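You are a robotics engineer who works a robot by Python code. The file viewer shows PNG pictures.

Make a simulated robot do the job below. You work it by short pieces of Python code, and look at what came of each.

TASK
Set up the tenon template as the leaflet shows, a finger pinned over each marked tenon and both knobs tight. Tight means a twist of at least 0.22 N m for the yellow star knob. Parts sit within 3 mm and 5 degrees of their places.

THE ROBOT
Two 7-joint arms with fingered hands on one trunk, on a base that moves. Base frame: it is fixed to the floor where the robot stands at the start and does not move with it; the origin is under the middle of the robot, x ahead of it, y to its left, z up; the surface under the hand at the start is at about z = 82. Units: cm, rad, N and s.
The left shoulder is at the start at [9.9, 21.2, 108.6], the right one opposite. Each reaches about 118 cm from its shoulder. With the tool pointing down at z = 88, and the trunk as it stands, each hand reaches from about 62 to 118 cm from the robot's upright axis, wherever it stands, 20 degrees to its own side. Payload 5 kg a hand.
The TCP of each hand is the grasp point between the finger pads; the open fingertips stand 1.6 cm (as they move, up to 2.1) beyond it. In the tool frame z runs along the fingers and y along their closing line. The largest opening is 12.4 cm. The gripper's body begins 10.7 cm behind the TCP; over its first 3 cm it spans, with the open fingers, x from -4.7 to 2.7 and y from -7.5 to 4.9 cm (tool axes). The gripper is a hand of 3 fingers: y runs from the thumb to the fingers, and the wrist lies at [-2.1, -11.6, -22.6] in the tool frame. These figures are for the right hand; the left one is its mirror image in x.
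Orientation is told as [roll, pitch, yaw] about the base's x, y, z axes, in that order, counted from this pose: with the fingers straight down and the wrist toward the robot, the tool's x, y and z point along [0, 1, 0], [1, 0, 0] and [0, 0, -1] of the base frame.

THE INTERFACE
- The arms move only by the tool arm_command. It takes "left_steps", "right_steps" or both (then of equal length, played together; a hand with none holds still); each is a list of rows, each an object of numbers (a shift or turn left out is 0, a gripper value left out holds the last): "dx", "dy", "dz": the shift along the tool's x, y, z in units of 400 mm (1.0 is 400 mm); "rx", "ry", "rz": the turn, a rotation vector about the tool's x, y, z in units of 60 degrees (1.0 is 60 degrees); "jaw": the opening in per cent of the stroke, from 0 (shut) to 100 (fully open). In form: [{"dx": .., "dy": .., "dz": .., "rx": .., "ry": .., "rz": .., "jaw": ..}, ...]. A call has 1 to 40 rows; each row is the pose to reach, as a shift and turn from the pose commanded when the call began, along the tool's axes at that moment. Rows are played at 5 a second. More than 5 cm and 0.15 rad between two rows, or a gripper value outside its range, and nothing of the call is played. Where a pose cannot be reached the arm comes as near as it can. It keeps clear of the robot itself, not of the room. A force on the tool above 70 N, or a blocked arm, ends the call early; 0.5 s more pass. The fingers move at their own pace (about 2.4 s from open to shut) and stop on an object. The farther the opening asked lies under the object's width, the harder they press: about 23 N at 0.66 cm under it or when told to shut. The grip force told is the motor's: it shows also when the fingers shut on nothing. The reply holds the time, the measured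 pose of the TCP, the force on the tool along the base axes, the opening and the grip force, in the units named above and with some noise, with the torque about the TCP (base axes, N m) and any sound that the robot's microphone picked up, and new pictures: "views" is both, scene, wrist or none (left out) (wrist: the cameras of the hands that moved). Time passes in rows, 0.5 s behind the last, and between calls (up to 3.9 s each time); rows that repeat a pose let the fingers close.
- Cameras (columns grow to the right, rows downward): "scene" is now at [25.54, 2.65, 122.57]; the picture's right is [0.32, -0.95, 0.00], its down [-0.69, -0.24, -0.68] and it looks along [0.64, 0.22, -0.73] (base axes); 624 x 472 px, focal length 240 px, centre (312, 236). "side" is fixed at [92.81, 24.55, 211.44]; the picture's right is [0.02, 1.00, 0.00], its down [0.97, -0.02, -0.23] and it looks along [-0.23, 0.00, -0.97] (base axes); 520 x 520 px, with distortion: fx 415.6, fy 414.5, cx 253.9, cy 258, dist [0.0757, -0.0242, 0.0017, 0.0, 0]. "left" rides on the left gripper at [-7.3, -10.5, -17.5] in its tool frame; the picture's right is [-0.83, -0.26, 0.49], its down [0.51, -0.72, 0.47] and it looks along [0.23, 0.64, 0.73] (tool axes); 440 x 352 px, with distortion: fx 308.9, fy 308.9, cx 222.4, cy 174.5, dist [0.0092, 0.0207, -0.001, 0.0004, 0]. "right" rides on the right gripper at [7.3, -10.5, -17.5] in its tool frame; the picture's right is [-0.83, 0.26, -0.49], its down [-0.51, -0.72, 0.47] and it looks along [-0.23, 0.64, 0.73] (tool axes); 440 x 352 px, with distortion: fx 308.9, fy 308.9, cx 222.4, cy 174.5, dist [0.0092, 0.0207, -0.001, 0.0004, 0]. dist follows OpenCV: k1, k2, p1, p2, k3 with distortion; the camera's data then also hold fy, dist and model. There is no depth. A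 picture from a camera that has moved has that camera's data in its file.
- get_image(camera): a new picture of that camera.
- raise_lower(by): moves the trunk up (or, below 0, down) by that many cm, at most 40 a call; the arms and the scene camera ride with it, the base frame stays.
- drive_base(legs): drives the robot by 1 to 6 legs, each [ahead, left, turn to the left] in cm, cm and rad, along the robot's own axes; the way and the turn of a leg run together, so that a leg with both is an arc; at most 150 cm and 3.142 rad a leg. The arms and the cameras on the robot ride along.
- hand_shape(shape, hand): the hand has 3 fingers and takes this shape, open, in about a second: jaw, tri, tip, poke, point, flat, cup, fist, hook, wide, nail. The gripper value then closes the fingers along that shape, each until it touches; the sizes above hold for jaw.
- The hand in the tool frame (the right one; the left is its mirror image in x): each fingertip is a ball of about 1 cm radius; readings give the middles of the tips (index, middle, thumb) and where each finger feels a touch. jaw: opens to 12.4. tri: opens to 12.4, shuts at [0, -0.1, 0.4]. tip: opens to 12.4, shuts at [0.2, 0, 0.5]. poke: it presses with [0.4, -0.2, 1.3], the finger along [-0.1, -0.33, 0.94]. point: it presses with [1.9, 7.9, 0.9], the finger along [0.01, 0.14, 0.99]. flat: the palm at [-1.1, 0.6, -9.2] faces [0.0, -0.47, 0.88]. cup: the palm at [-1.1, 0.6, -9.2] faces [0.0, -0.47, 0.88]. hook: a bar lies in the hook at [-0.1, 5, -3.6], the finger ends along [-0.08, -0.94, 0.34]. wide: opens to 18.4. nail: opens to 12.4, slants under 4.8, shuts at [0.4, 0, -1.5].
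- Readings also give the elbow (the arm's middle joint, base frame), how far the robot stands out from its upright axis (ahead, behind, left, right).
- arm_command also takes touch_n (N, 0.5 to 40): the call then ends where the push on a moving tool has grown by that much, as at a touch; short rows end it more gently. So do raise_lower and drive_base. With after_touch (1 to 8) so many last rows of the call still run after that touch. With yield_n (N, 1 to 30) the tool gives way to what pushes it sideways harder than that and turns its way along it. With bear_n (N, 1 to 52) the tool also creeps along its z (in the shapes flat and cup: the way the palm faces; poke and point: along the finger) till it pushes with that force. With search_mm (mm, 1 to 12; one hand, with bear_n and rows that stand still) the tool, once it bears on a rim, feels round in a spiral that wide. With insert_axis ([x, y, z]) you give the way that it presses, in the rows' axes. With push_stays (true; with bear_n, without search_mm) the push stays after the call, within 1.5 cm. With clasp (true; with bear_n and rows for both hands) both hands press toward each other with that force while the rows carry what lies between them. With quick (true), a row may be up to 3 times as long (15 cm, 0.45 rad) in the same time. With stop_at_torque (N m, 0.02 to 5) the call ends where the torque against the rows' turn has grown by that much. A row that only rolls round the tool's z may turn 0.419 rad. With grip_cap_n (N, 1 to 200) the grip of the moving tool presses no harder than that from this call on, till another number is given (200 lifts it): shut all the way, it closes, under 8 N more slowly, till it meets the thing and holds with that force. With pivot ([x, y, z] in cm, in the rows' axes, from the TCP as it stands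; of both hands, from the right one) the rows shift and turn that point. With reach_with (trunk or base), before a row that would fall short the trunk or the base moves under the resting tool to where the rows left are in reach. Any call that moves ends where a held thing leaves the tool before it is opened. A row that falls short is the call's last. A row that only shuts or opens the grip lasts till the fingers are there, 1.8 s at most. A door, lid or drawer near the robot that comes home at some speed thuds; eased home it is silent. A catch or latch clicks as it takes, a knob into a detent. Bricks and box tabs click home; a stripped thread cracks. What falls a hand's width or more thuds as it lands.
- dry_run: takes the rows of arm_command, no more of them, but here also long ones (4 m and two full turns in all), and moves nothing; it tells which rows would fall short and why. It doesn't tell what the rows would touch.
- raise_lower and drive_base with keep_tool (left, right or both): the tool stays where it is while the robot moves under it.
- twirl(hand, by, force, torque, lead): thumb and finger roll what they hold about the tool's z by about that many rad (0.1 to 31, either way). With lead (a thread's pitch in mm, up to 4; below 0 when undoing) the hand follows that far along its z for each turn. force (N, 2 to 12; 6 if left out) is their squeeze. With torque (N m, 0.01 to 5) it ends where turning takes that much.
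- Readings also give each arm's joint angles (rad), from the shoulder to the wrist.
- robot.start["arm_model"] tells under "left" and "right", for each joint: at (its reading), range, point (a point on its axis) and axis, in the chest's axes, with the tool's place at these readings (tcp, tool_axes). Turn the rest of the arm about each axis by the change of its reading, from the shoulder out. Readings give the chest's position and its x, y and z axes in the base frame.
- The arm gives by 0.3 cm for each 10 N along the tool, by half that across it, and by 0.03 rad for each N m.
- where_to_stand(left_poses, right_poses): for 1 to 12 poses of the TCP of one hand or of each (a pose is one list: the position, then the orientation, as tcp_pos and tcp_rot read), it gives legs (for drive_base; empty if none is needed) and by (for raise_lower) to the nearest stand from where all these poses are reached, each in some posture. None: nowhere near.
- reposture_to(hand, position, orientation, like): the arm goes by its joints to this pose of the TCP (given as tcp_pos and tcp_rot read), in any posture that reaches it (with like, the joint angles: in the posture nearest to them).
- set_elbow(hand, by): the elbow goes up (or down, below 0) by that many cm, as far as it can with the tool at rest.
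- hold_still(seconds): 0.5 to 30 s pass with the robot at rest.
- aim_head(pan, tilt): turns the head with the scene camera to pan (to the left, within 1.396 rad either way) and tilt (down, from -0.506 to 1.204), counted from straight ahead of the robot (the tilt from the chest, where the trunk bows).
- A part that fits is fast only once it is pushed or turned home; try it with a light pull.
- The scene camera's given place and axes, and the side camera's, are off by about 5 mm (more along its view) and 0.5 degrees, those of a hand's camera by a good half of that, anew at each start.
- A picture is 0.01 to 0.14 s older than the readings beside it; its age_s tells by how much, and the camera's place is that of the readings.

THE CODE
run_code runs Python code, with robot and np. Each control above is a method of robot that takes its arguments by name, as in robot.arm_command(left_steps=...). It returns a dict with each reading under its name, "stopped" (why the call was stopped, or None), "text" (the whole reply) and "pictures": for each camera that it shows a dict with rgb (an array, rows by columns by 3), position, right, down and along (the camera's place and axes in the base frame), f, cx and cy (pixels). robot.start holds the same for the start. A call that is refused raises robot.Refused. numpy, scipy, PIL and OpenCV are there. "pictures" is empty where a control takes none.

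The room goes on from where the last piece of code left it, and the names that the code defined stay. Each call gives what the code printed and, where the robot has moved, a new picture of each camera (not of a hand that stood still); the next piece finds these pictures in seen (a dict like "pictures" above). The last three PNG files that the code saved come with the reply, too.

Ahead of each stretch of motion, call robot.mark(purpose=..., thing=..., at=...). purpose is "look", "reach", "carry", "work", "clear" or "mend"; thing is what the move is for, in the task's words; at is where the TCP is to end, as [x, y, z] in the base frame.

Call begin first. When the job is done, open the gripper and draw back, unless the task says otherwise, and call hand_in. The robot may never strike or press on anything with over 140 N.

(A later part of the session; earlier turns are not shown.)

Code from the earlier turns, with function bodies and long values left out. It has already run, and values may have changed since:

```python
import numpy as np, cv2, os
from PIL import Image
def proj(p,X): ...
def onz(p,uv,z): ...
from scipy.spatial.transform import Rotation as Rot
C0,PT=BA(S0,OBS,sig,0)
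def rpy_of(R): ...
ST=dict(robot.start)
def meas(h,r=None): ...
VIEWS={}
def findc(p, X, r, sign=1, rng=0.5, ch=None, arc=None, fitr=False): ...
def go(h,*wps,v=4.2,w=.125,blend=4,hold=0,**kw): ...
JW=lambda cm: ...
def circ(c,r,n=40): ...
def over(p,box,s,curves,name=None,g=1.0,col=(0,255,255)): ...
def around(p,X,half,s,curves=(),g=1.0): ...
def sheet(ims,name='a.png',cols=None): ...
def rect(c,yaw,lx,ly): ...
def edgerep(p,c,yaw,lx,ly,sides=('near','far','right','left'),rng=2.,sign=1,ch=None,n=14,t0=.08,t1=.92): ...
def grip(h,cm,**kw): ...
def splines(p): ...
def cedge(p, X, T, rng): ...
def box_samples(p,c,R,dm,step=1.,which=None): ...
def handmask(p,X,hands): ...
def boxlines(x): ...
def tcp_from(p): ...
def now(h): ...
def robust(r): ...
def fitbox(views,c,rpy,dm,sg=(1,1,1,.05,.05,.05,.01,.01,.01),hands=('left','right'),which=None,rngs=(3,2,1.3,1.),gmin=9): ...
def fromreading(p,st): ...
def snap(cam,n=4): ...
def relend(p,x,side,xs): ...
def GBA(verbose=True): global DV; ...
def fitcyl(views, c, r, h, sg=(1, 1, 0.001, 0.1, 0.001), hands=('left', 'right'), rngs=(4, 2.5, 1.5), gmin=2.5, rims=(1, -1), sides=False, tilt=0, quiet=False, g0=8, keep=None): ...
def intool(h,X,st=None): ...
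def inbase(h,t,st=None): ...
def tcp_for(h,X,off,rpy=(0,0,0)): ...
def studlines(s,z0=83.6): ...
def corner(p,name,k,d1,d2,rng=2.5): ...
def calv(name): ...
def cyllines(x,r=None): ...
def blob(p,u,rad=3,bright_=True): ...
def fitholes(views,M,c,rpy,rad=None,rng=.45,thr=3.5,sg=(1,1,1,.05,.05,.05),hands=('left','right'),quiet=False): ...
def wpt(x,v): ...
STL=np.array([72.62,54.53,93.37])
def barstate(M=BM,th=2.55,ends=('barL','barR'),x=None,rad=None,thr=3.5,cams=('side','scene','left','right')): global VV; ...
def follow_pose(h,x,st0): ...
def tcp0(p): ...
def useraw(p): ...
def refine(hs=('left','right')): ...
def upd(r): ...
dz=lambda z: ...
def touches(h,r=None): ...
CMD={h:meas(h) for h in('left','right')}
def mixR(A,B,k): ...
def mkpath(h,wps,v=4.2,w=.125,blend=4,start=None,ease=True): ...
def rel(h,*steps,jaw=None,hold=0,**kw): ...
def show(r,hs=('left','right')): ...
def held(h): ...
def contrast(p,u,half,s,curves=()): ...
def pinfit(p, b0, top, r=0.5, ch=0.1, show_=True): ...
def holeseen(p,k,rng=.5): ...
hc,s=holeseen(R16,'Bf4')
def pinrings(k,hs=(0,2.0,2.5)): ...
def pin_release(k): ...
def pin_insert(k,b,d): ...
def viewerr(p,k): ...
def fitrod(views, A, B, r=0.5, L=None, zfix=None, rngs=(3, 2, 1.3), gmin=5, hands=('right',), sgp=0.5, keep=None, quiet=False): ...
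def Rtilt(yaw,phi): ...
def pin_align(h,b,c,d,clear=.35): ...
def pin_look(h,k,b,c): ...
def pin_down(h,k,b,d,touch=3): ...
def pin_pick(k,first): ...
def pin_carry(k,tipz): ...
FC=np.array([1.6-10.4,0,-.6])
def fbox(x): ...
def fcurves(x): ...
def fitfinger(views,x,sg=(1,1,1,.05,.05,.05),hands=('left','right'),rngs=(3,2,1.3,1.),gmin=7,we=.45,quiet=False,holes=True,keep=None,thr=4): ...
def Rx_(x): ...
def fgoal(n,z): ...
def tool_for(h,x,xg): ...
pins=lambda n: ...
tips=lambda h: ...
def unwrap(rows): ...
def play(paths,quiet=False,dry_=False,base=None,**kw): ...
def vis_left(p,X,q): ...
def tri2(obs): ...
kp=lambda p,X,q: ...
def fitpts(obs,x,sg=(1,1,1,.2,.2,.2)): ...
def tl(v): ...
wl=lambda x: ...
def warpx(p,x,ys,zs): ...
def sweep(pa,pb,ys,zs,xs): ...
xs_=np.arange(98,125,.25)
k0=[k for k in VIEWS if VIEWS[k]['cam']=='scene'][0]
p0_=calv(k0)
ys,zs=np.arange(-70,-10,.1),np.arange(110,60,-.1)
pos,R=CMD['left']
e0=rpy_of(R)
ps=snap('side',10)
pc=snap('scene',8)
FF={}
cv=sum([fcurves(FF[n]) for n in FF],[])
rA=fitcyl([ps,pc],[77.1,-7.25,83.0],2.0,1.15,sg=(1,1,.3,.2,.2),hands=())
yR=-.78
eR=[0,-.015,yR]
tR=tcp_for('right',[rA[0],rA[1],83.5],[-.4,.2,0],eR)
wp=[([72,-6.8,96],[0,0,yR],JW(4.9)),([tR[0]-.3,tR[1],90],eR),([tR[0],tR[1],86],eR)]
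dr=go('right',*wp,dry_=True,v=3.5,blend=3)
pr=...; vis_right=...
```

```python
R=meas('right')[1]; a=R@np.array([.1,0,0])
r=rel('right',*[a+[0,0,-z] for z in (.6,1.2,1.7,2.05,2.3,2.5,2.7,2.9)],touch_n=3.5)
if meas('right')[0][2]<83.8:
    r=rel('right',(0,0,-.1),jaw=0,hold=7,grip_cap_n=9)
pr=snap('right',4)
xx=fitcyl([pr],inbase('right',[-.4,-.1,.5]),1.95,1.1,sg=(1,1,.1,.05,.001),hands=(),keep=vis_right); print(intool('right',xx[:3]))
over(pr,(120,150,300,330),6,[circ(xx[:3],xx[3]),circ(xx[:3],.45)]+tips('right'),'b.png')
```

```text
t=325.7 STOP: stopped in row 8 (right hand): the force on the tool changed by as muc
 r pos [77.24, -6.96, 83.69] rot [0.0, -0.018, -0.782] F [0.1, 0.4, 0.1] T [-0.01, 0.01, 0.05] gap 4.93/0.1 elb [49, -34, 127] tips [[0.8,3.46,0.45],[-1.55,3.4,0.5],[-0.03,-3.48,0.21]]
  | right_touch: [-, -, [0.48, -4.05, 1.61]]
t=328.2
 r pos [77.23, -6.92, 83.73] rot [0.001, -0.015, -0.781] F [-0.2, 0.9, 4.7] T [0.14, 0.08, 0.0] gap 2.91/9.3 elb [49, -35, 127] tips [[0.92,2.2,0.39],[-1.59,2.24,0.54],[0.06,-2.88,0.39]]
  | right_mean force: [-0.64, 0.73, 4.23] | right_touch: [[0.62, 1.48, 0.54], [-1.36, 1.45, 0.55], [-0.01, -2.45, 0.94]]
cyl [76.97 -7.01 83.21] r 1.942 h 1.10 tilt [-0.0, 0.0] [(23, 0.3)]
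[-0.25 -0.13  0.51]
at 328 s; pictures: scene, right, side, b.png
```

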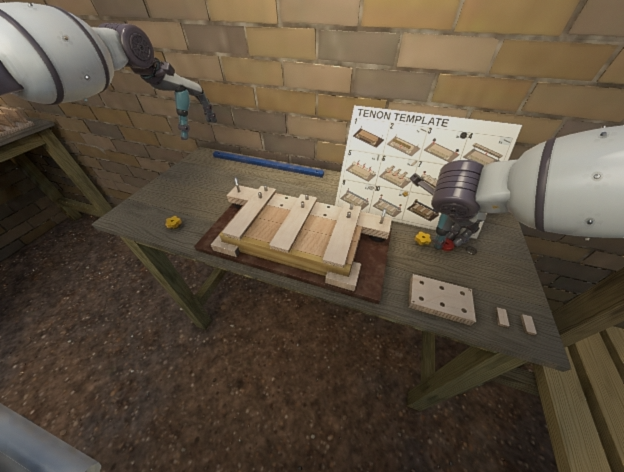

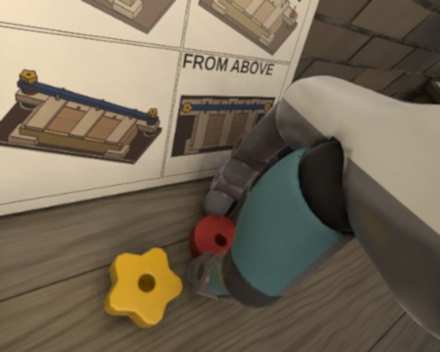

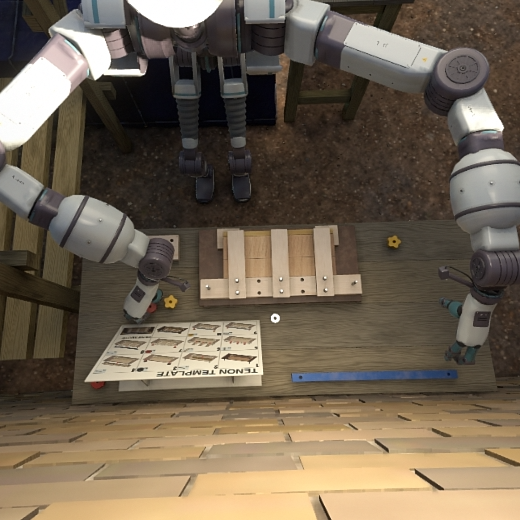

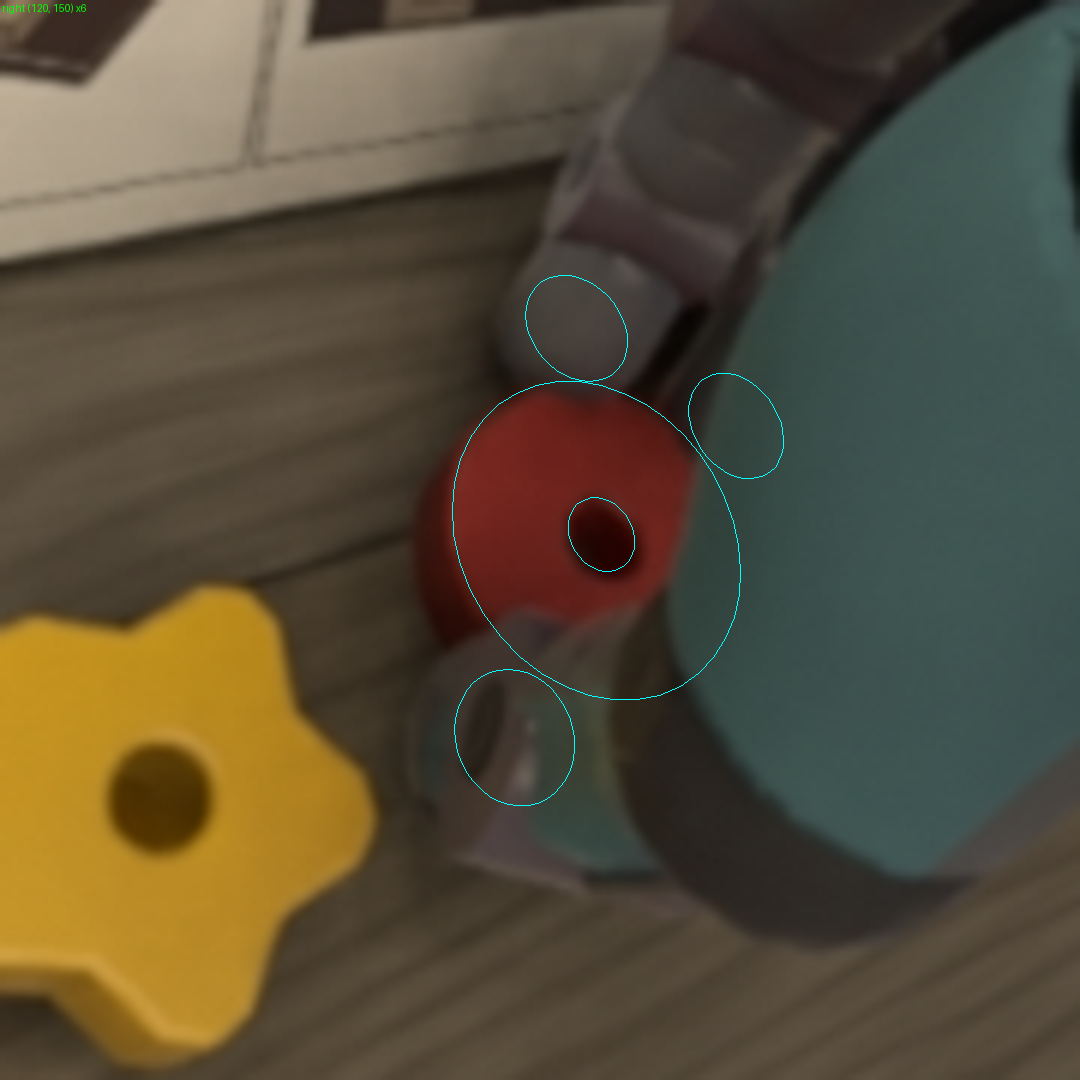

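```python
pos,R=CMD['right']; w_=R@np.array([1,0,0.])*.028; piv=pos+R@np.array([0,-3.4,1.5])
s_=Rot.from_rotvec(w_).apply(pos-piv)+piv-pos; print(s_)
r=rel('right',np.r_[s_*.5,w_*.5],np.r_[s_,w_],hold=1,grip_cap_n=2)
r=rel('right',(0,0,0),jaw=0,hold=2,grip_cap_n=9)
robot.mark(purpose='carry',thing='red spacer',at=[72.8,54.9,90.4])
r=rel('right',(0,0,.5),(-.1,0,1.3),(-.3,0,2.2))
pr=snap('right',4)
xx=fitcyl([pr],inbase('right',[-.35,-.2,.4]),1.95,1.1,sg=(1,1,.1,.05,.001),hands=(),keep=vis_right); print(intool('right',xx[:3]))
hc=findc(pr,xx[:3],.45,rng=.4,ch=0); print(intool('right',hc[0]),hc[1])
over(pr,(120,150,300,330),6,[circ(xx[:3],xx[3]),circ(hc[0],.45)]+tips('right'),'b.png')
```

```text
[ 0.03 -0.03 -0.1 ]
t=329.3
 r pos [77.21, -6.91, 83.61] rot [-0.003, 0.001, -0.782] F [0.7, 1.1, 5.2] T [0.04, 0.01, 0.03] gap 3.14/2.5 elb [49, -35, 126] tips [[0.85,2.16,0.54],[-1.63,2.2,0.38],[0.04,-2.96,0.41]]
  | right_touch: [[0.92, 1.71, 0.98], [-1.41, 1.45, 0.46], [-0.01, -2.38, 0.73]]
t=330.2
 r pos [77.19, -6.92, 83.6] rot [-0.003, 0.002, -0.782] F [0.2, 0.0, 5.0] T [0.04, 0.04, 0.05] gap 3.02/9.3 elb [49, -35, 127] tips [[0.82,2.28,0.34],[-1.52,2.18,0.46],[0.11,-2.87,0.3]]
  | right_mean force: [0.21, 0.75, 5.69] | right_touch: [[0.57, 1.53, 0.63], [-1.45, 1.49, 0.47], [0.04, -2.29, 0.69]]
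t=331.3
 r pos [76.91, -7.0, 85.61] rot [-0.005, 0.004, -0.78] F [-0.7, 0.0, 0.4] T [0.01, 0.01, -0.05] gap 2.81/6.3 elb [48, -36, 128] tips [[0.8,2.18,0.58],[-1.52,2.18,0.46],[0.05,-2.83,0.41]]
  | right_touch: [[0.58, 1.47, 0.53], [-1.4, 1.55, 0.62], [-0.14, -2.07, 0.56]]
cyl [76.59 -7.   85.19] r 1.931 h 1.10 tilt [-0.0, 0.0] [(24, 0.31)]
[-0.22 -0.22  0.42]
Traceback (most recent call last):
  File "code153", line 9, in <module>
    hc=findc(pr,xx[:3],.45,rng=.4,ch=0); print(intool('right',hc[0]),hc[1])
  File "code14", line 26, in findc
    X=np.array(X,float); g=ndi.spline_filter(gray(p,ch),3)
                                             ~~~~^^^^^^
  File "code14", line 22, in gray
    return a.mean(2) if ch is None else a@np.array(ch,np.float32)
                                        ~^~~~~~~~~~~~~~~~~~~~~~~~
ValueError: matmul: Input operand 1 does not have enough dimensions (has 0, gufunc core with signature (n?,k),(k,m?)->(n?,m?) requires 1)
at 331 s; pictures: scene, right, side
```

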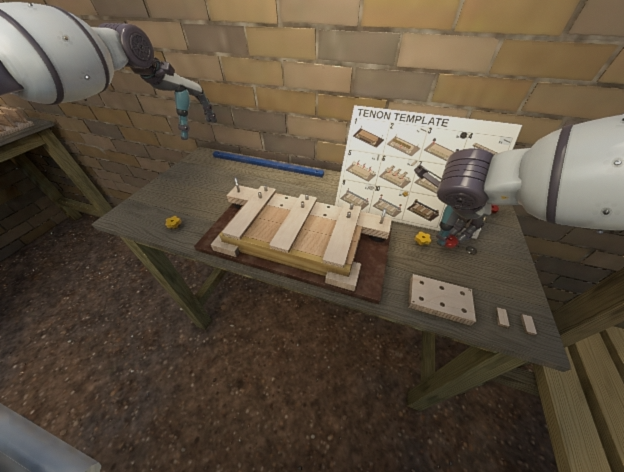

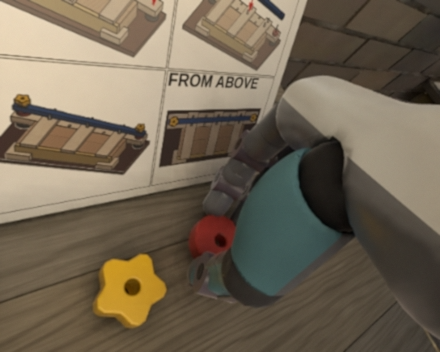

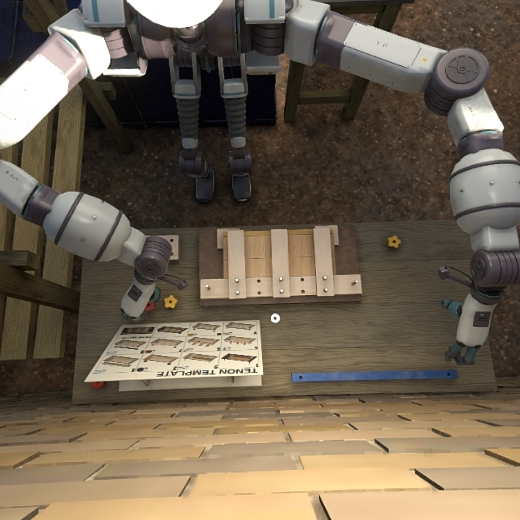

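```python
pa=pr; out=[]
for i in range(3):
    p=snap('right',5); hc=findc(p,xx[:3],.45,rng=.4,ch=(1,0,0)); out.append(p); print(ST['clock'],hc[1],intool('right',hc[0]),ST['right_finger_gap'],ST['right_grip_force'],ST['right_fingertips'],touches('right'))
print(findc(pa,xx[:3],.45,rng=.4,ch=(1,0,0))[1])
sheet([over(q,(160,190,270,300),8,[]) for q in(pa,out[-1])])
```

```text
331.3 [219.94 240.4 ] [-0.26 -0.31  0.42] 2.81 6.3 [[0.8, 2.18, 0.58], [-1.52, 2.18, 0.46], [0.05, -2.83, 0.41]] [array([0.58, 1.47, 0.53]), array([-1.4 ,  1.55,  0.62]), array([-0.14, -2.07,  0.56])]
331.3 [219.98 240.41] [-0.27 -0.31  0.42] 2.81 6.3 [[0.8, 2.18, 0.58], [-1.52, 2.18, 0.46], [0.05, -2.83, 0.41]] [array([0.58, 1.47, 0.53]), array([-1.4 ,  1.55,  0.62]), array([-0.14, -2.07,  0.56])]
331.3 [219.94 240.42] [-0.27 -0.31  0.42] 2.81 6.3 [[0.8, 2.18, 0.58], [-1.52, 2.18, 0.46], [0.05, -2.83, 0.41]] [array([0.58, 1.47, 0.53]), array([-1.4 ,  1.55,  0.62]), array([-0.14, -2.07,  0.56])]
[219.95 240.4 ]
at 331 s; pictures: a.png
```

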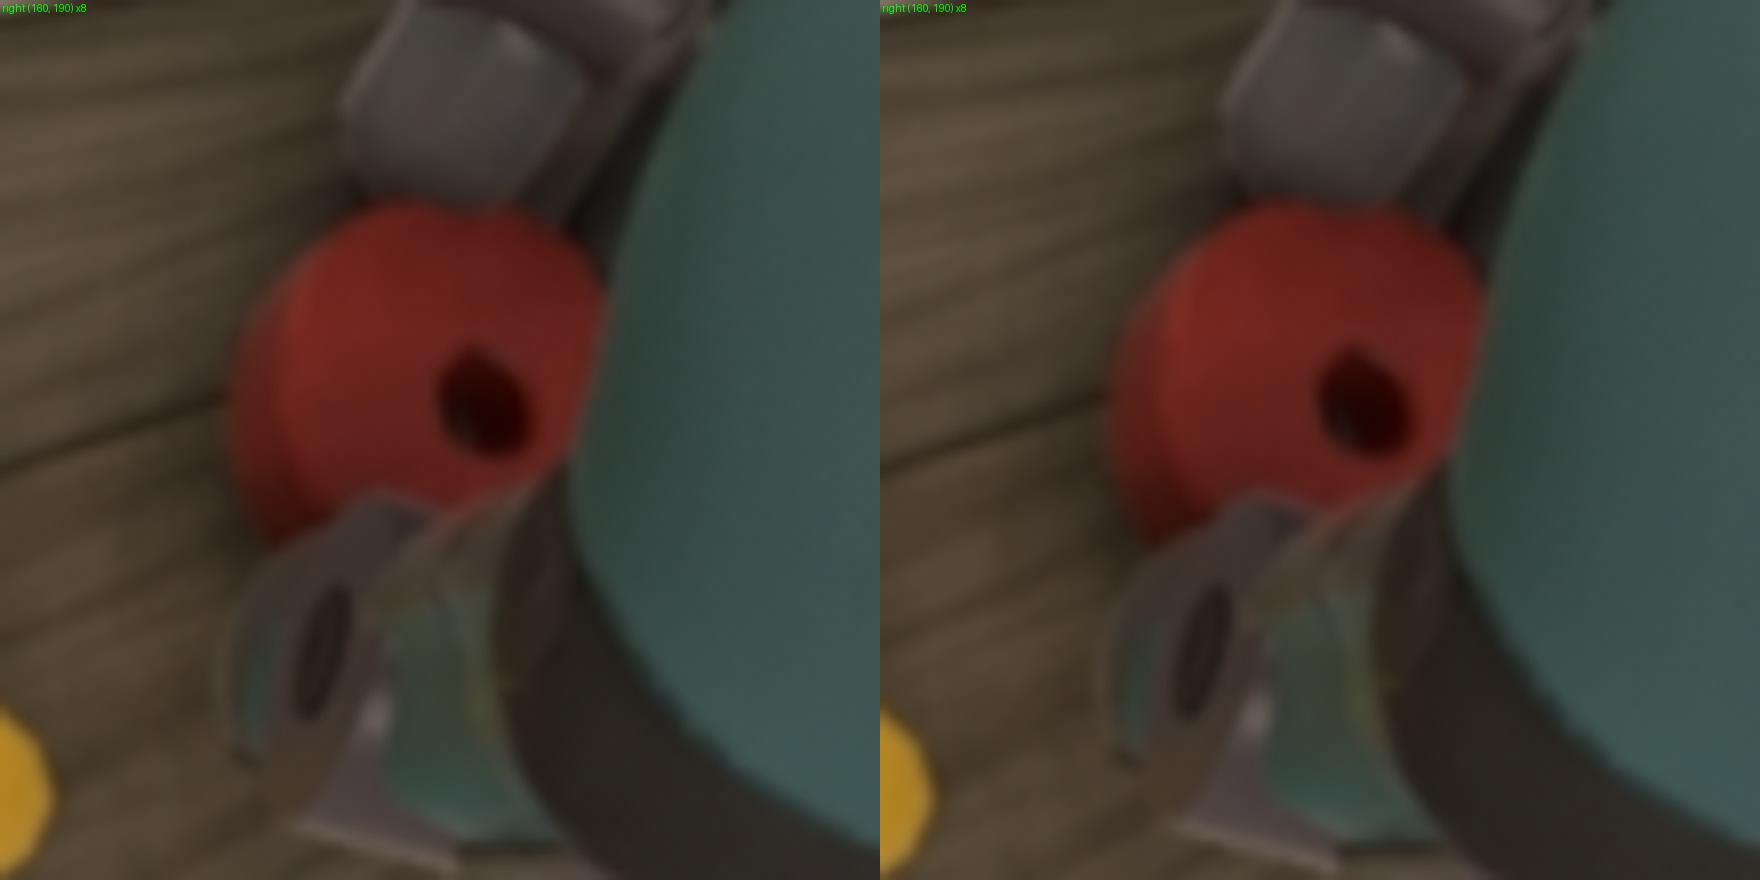

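```python
r=upd(robot.hold_still(seconds=2)); show(r,('right',))
p=snap('right',5); hc=findc(p,xx[:3],.45,rng=.4,ch=(1,0,0)); print(hc[1],intool('right',hc[0]))
sheet([over(q,(160,190,270,300),8,[]) for q in(pa,p)])
```

```text
t=333.3
 r pos [76.92, -6.96, 85.58] rot [-0.005, 0.004, -0.78] F [-0.5, 0.0, -0.4] T [-0.01, 0.02, 0.02] gap 2.81/6.2 elb [49, -35, 128] tips [[0.8,2.18,0.58],[-1.52,2.18,0.46],[0.05,-2.83,0.41]]
  | right_mean force: [-0.01, 0.08, 0.03] | right_touch: [[0.67, 1.53, 0.5], [-1.38, 1.45, 0.61], [-0.23, -2.15, 0.58]]
[219.94 240.29] [-0.25 -0.31  0.4 ]
at 333 s; pictures: scene, side, a.png
```

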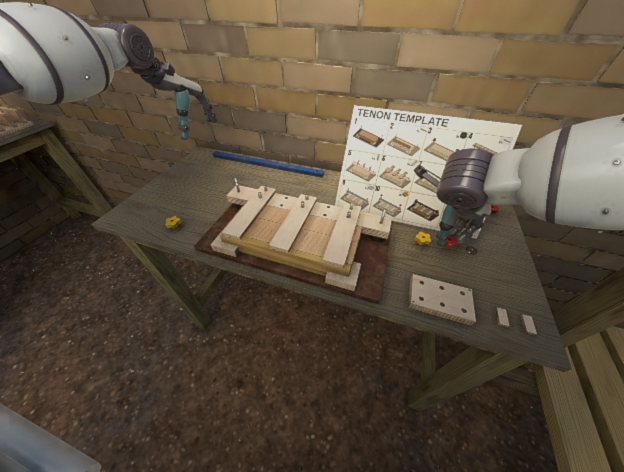

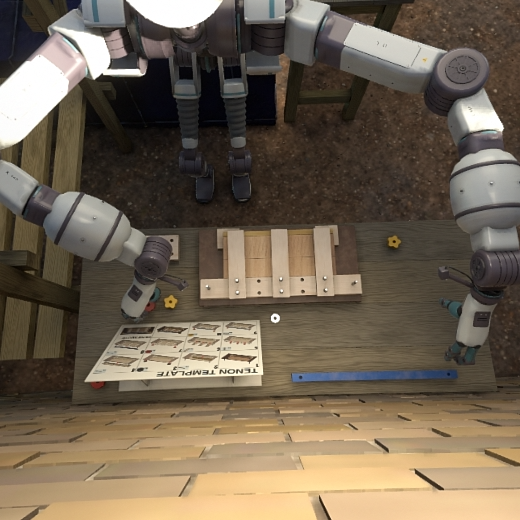

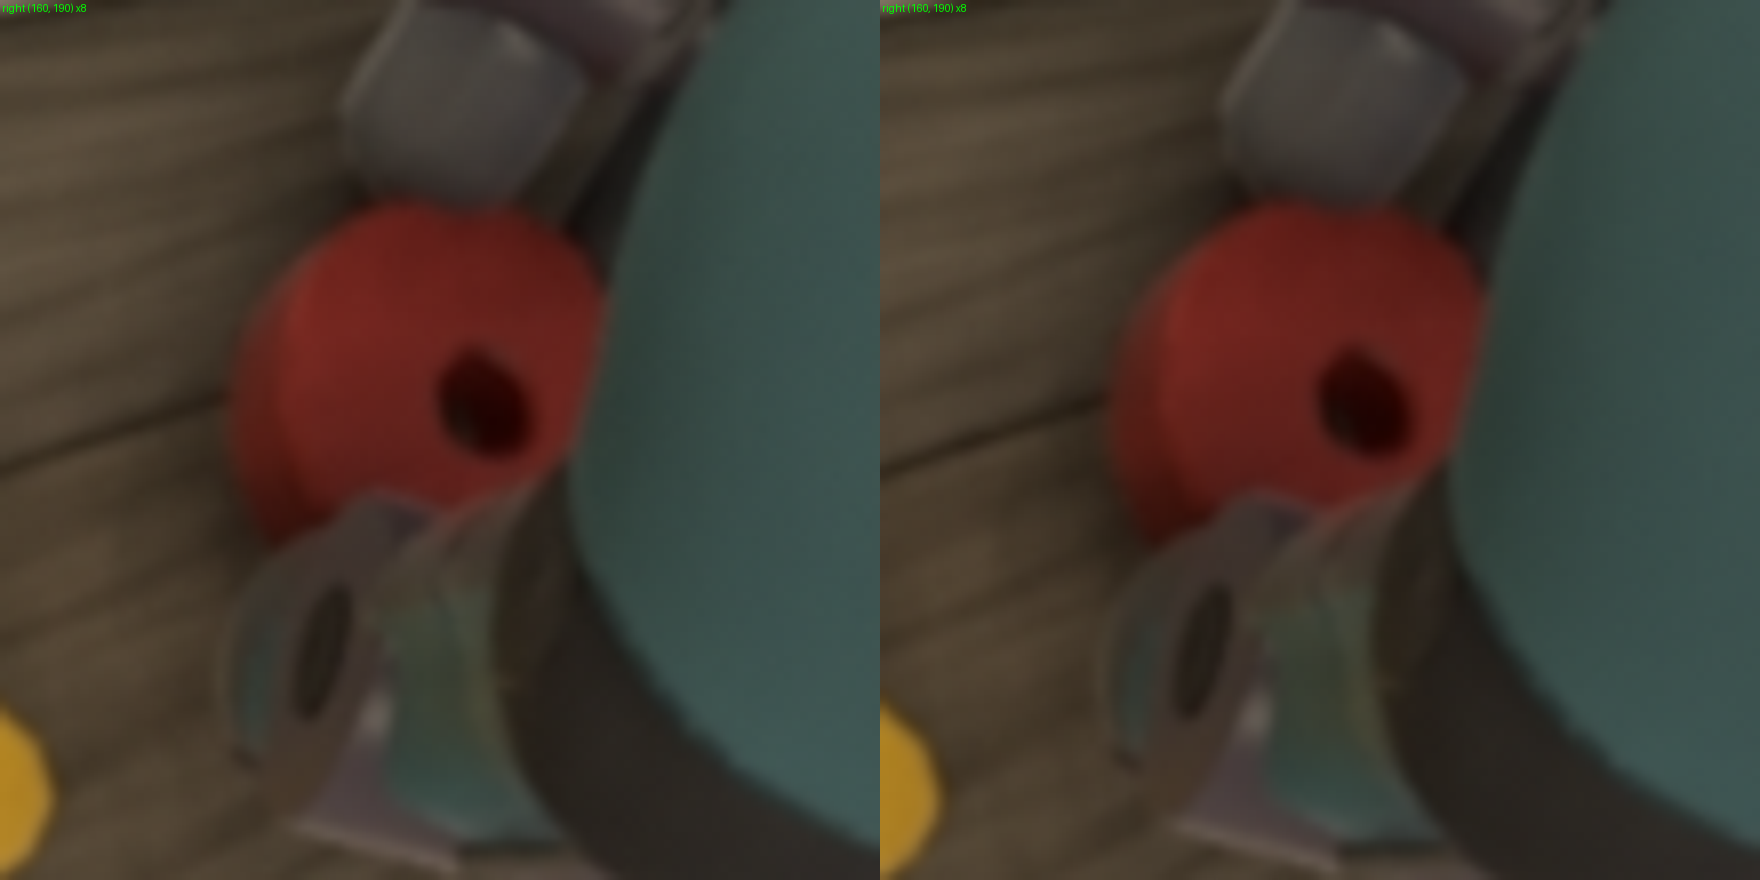

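```python
hs=np.array([-.3,-.25,.55]); eS=[0,0,.3]
tS=tcp_for('right',STL+[0,0,2.45],hs,eS); print(tS)
p0=CMD['right'][0]
wp=[([p0[0]-1.5,p0[1]+1,97],[0,0,-.7]),([72.5,25,98],[0,0,-.15]),([tS[0],tS[1]-1.5,97.8],eS),(tS,eS)]
dr=go('right',*wp,dry_=True,v=3.0,w=.1,blend=4); print(dr,len(mkpath('right',wp,3,.1,4)))
if dr.startswith('every'):
    r=go('right',*wp,v=3.0,w=.1,blend=4,hold=1)
    pr=snap('right',5); pc=snap('scene',5); ps=snap('side',4)
    hc=findc(pr,inbase('right',hs),.45,rng=.4,ch=(1,0,0)); print(hc[1],intool('right',hc[0]))
    st_=fitcyl([pr],STL,.4,4.65,sg=(.5,.5,.01,.001,.001),hands=(),sides=True,rngs=(4,2.5,1.5),rims=(-1,),keep=lambda p,X:proj(p,X)[:,0]<186); print(st_[:3]-STL)
    over(pr,(100,170,280,330),6,[circ(hc[0],.45),circ(st_[:3],.4),circ(st_[:3]-[0,0,4.65],.4),circ(hc[0],2)],'b.png')
    sheet([around(pc,STL,(22,22),18,[circ(STL,.4),circ(hc[0],2)]),over(pr,(0,0,440,352),2,[])])
```

```text
[72.77 54.89 96.37]
every row is in reach 26
t=338.8
 r pos [72.8, 54.81, 96.19] rot [0.002, 0.001, 0.295] F [-0.8, 0.3, -0.2] T [0.01, 0.0, -0.02] gap 2.74/5.8 elb [53, 6, 121] tips [[0.72,2.24,0.46],[-1.48,2.3,0.51],[0.0,-2.91,0.39]]
  | right_touch: [[0.46, 1.52, 0.6], [-1.28, 1.54, 0.63], [-0.1, -2.12, 0.6]]
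[221.31 240.19] [-0.41 -0.16  0.55]
cyl [72.55 54.59 93.37] r 0.400 h 4.65 tilt [0.0, -0.0] [(27, 0.09)]
[-0.07  0.06  0.  ]
at 339 s; pictures: scene, right, side, b.png, a.png
```

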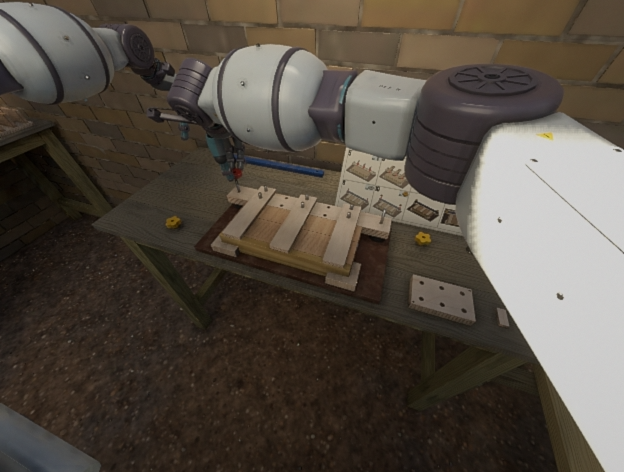

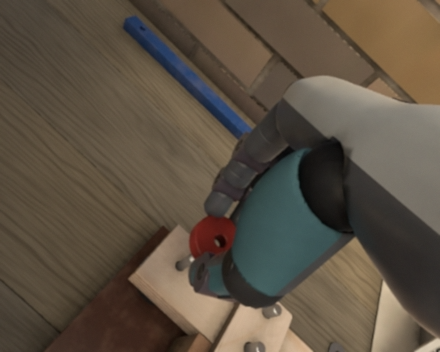

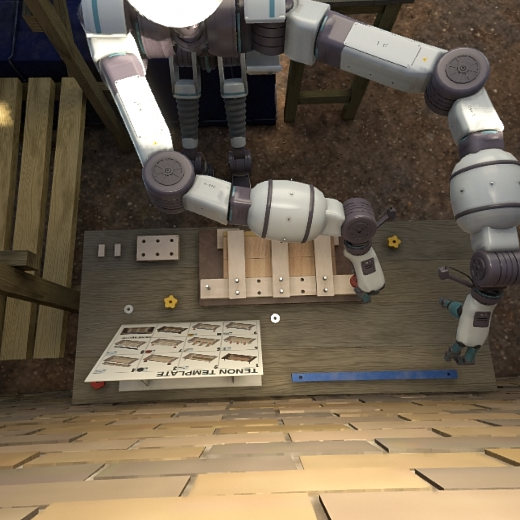

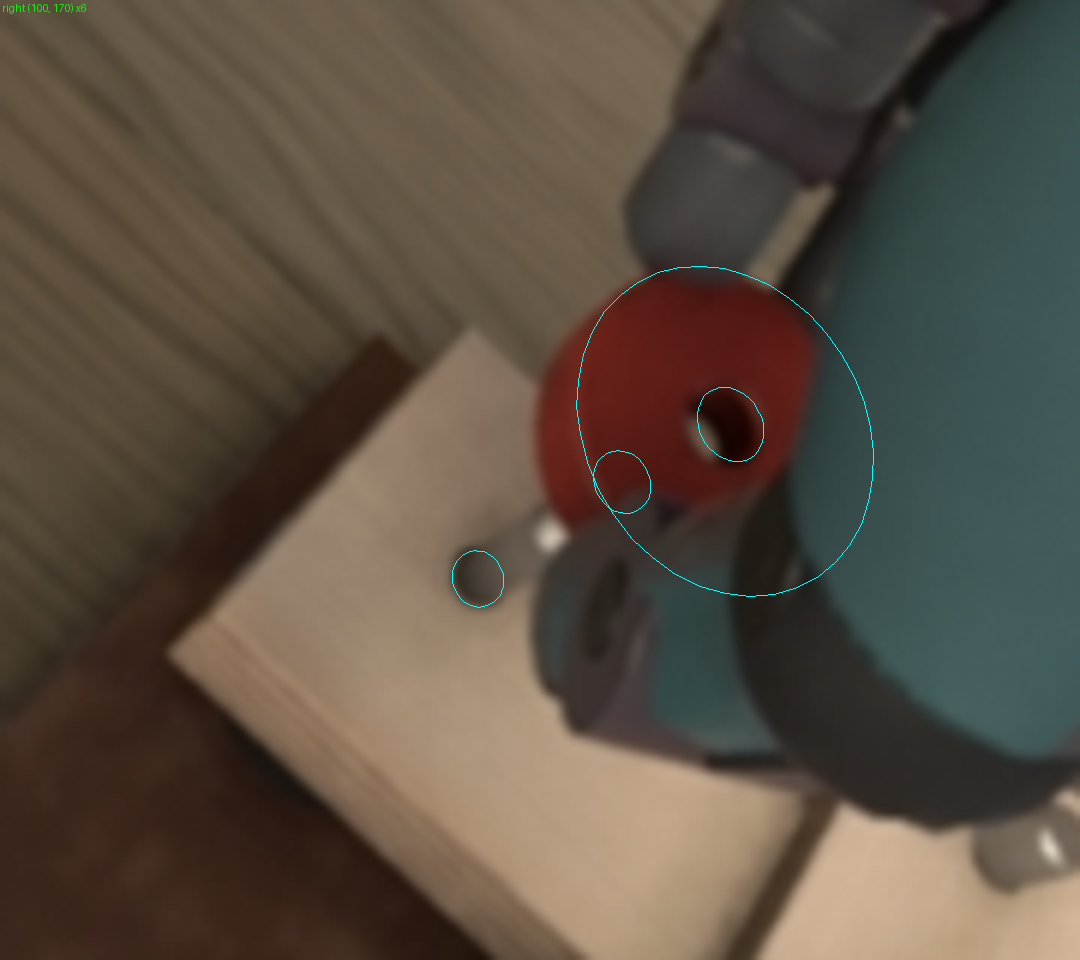

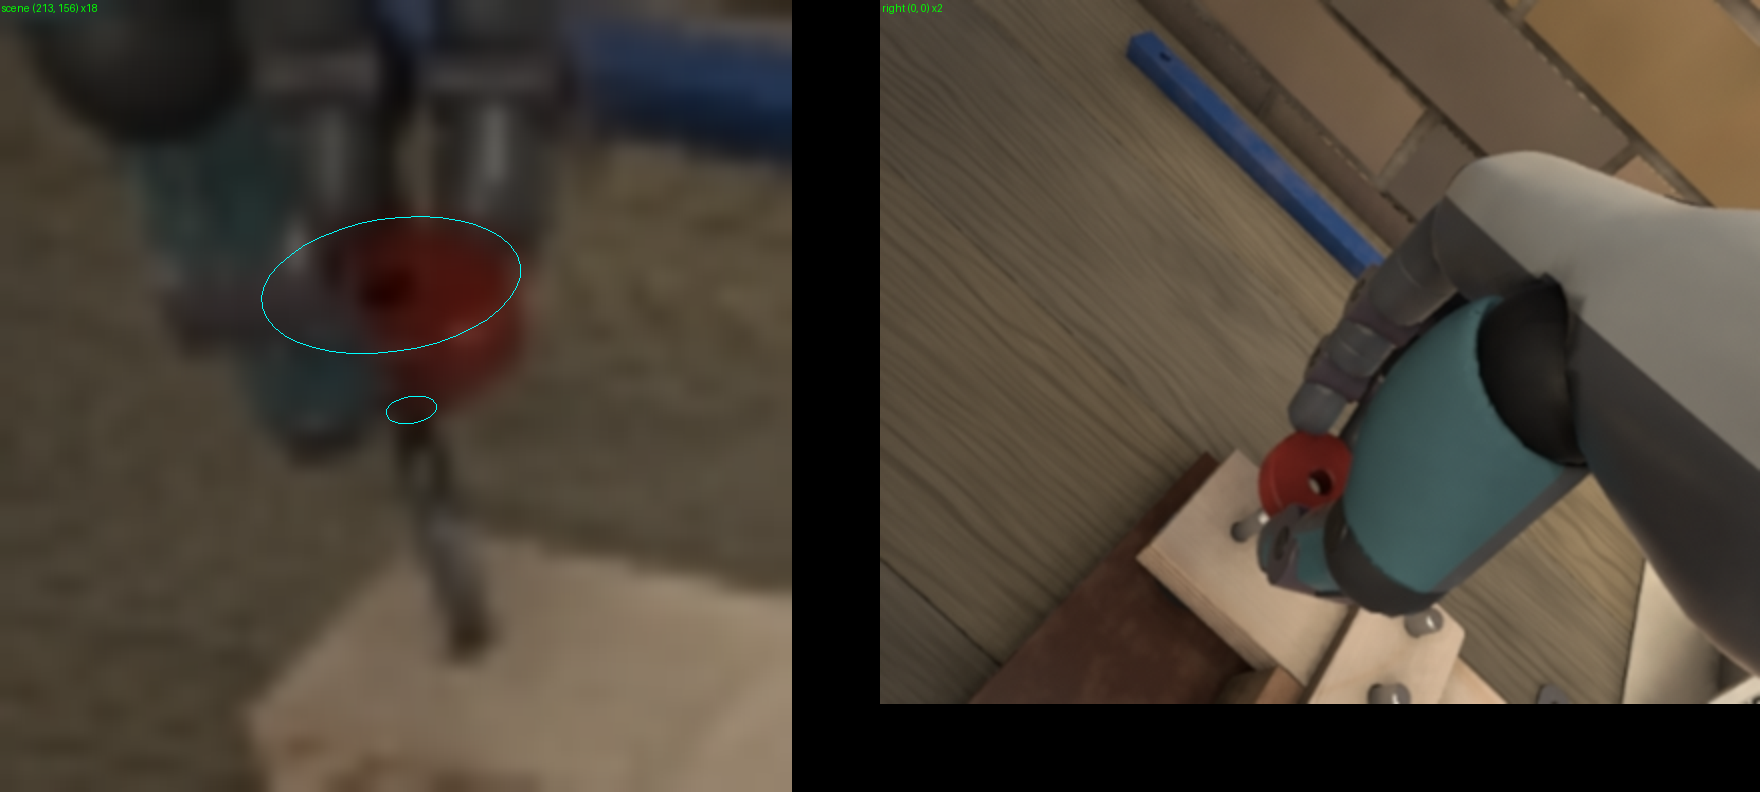

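```python
H_=onz(pr,[220.3,240.6],inbase('right',[0,0,.58])[2]); d=st_[:3]-H_; print(H_,d)
robot.mark(purpose='work',thing='red spacer',at=[72.7,54.9,90.5])
a=np.array([d[0],d[1],0])*.9
r=rel('right',*[a+[0,0,-z] for z in (.3,.65,.95,1.2,1.45,1.75,2.1,2.5)],touch_n=2.5)
pr=snap('right',4); pc=snap('scene',4)
sheet([over(pr,(140,180,280,320),6,[]),around(pc,STL,(22,22),18)])
```

```text
[72.7  54.41 95.61] [-0.14  0.18 -2.24]
t=340.6 STOP: stopped in row 7 (right hand): the force on the tool changed by as muc
 r pos [72.67, 55.02, 94.91] rot [0.004, 0.0, 0.296] F [-1.3, -0.8, 0.3] T [-0.02, 0.03, -0.01] gap 2.85/7.7 elb [53, 6, 119] tips [[0.72,2.24,0.46],[-1.55,2.17,0.52],[0.0,-2.91,0.39]]
  | right_touch: [[0.54, 1.47, 0.57], [-1.33, 1.44, 0.63], [-0.21, -2.16, 0.56]]
at 341 s; pictures: scene, right, side, a.png
```

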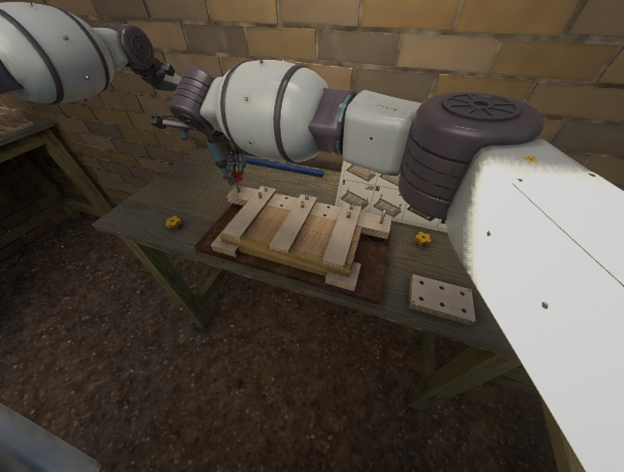

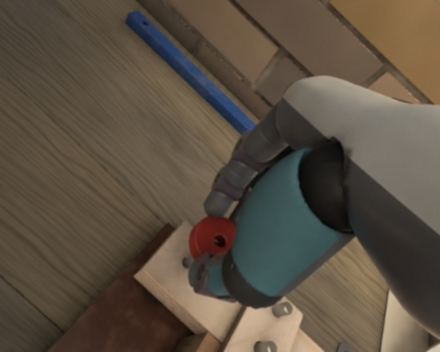

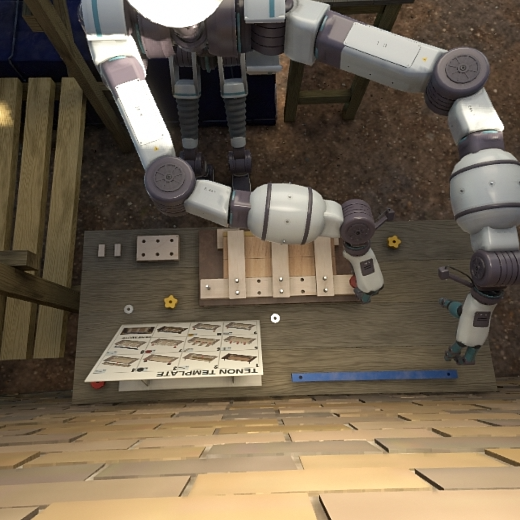

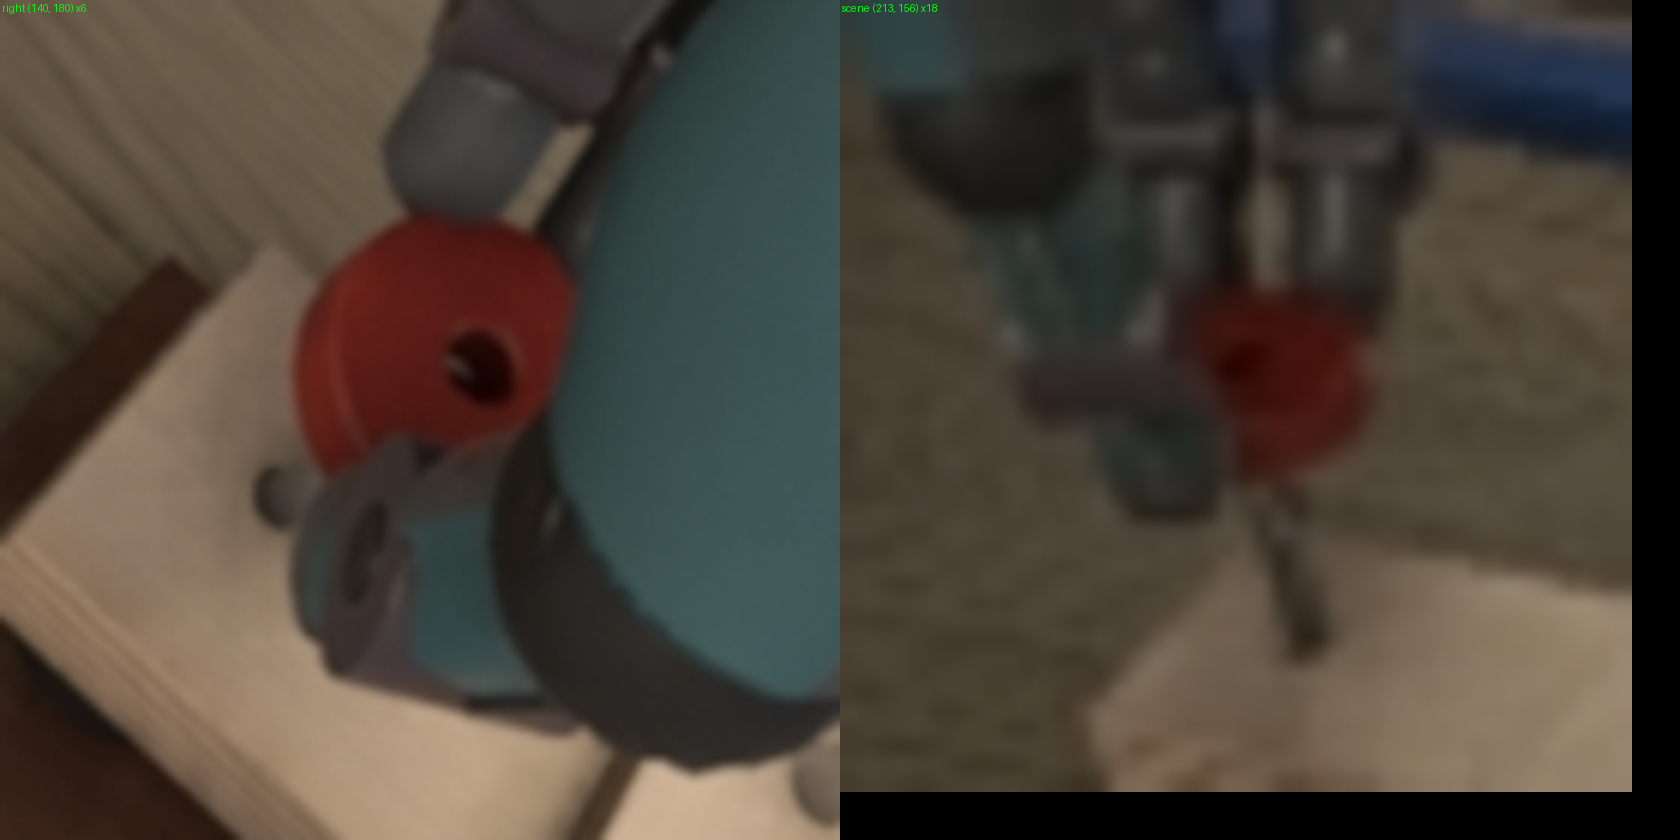

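```python
pr=snap('right',8); pc=snap('scene',8)
st_=fitcyl([pr],STL+[-.07,.06,0],.4,4.65,sg=(.5,.5,.01,.001,.001),hands=(),sides=True,rngs=(3,2,1.5),rims=(-1,),keep=lambda p,X:proj(p,X)[:,0]<188.5); print(st_[:3]-STL)
hc=findc(pr,inbase('right',[-.33,-.22,.56]),.46,rng=.3,ch=(1,-1,0),fitr=True); print(hc[1],hc[0],hc[3],intool('right',hc[0]),'d',st_[:3]-hc[0])
xx=fitcyl([pr],hc[0],2.0,1.15,sg=(.3,.3,.15,.05,.1),hands=(),tilt=.08,keep=lambda p,X:(proj(p,X)[:,0]<205)&(proj(p,X)[:,1]<256)|(proj(p,X)[:,0]>222)&(proj(p,X)[:,1]<226)); print(intool('right',xx[:3]))
cv=[circ(hc[0],.46),circ(hc[0]-[0,0,1.15],.46),circ(st_[:3],.4),circ(st_[:3]-[0,0,4.65],.4),circ(hc[0],2),circ(hc[0]-[0,0,1.15],2)]
sheet([contrast(pr,[208,245],36,12),contrast(pr,[208,245],36,12,cv)])
for q in ('Bn4','Bf4'):
    print(q,fitcyl([pr],PT[q]+[0,0,2.6],.46,1.4,sg=(.5,.5,.1,.02,.05),hands=(),sides=True,rngs=(3,2,1.5),quiet=True)[:5]-np.r_[PT[q],0,0])
```

```text
cyl [72.43 54.7  93.37] r 0.400 h 4.65 tilt [0.0, 0.0] [(22, 0.11)]
[-0.19  0.17  0.  ]
[219.55 240.63] [72.51 54.66 94.35] 0.4447020382896326 [-0.3  -0.26  0.56] d [-0.08  0.04 -0.98]
cyl [72.61 54.61 94.35] r 1.985 h 1.11 tilt [0.014, 0.06] [(26, 0.11)]
[-0.37 -0.18  0.56]
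Bn4 [-0.1   0.12  2.62  0.47  1.46]
Bf4 [-0.13  0.05  2.63  0.49  1.46]
at 341 s; pictures: a.png
```

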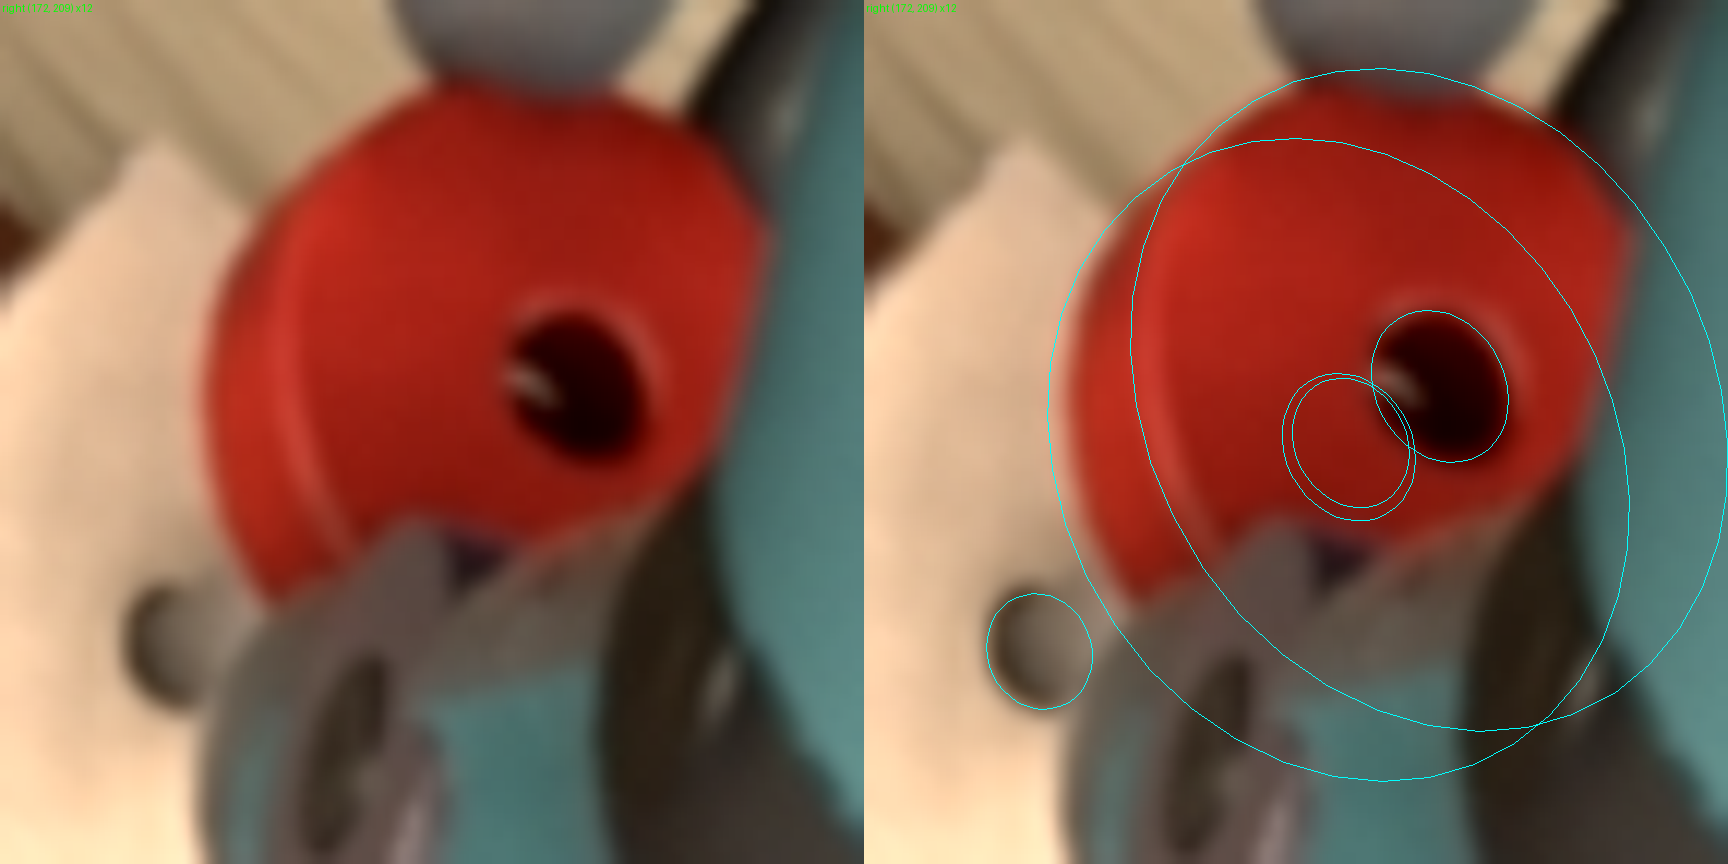

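```python
r=rel('right',*[[.03,0,-z] for z in (.1,.25,.45,.7,1.0,1.4)],touch_n=6)
pr=snap('right',4)
sheet([contrast(pr,[208,245],36,12)])
```

```text
t=342.3
 r pos [72.72, 54.88, 93.69] rot [0.004, -0.002, 0.294] F [0.0, 0.3, -0.4] T [0.02, -0.02, -0.02] gap 2.96/6.3 elb [53, 6, 118] tips [[0.77,2.13,0.4],[-1.55,2.17,0.52],[0.0,-2.91,0.39]]
  | right_touch: [[0.52, 1.38, 0.52], [-1.29, 1.5, 0.72], [-0.23, -2.09, 0.62]]
at 342 s; pictures: scene, right, side, a.png
```

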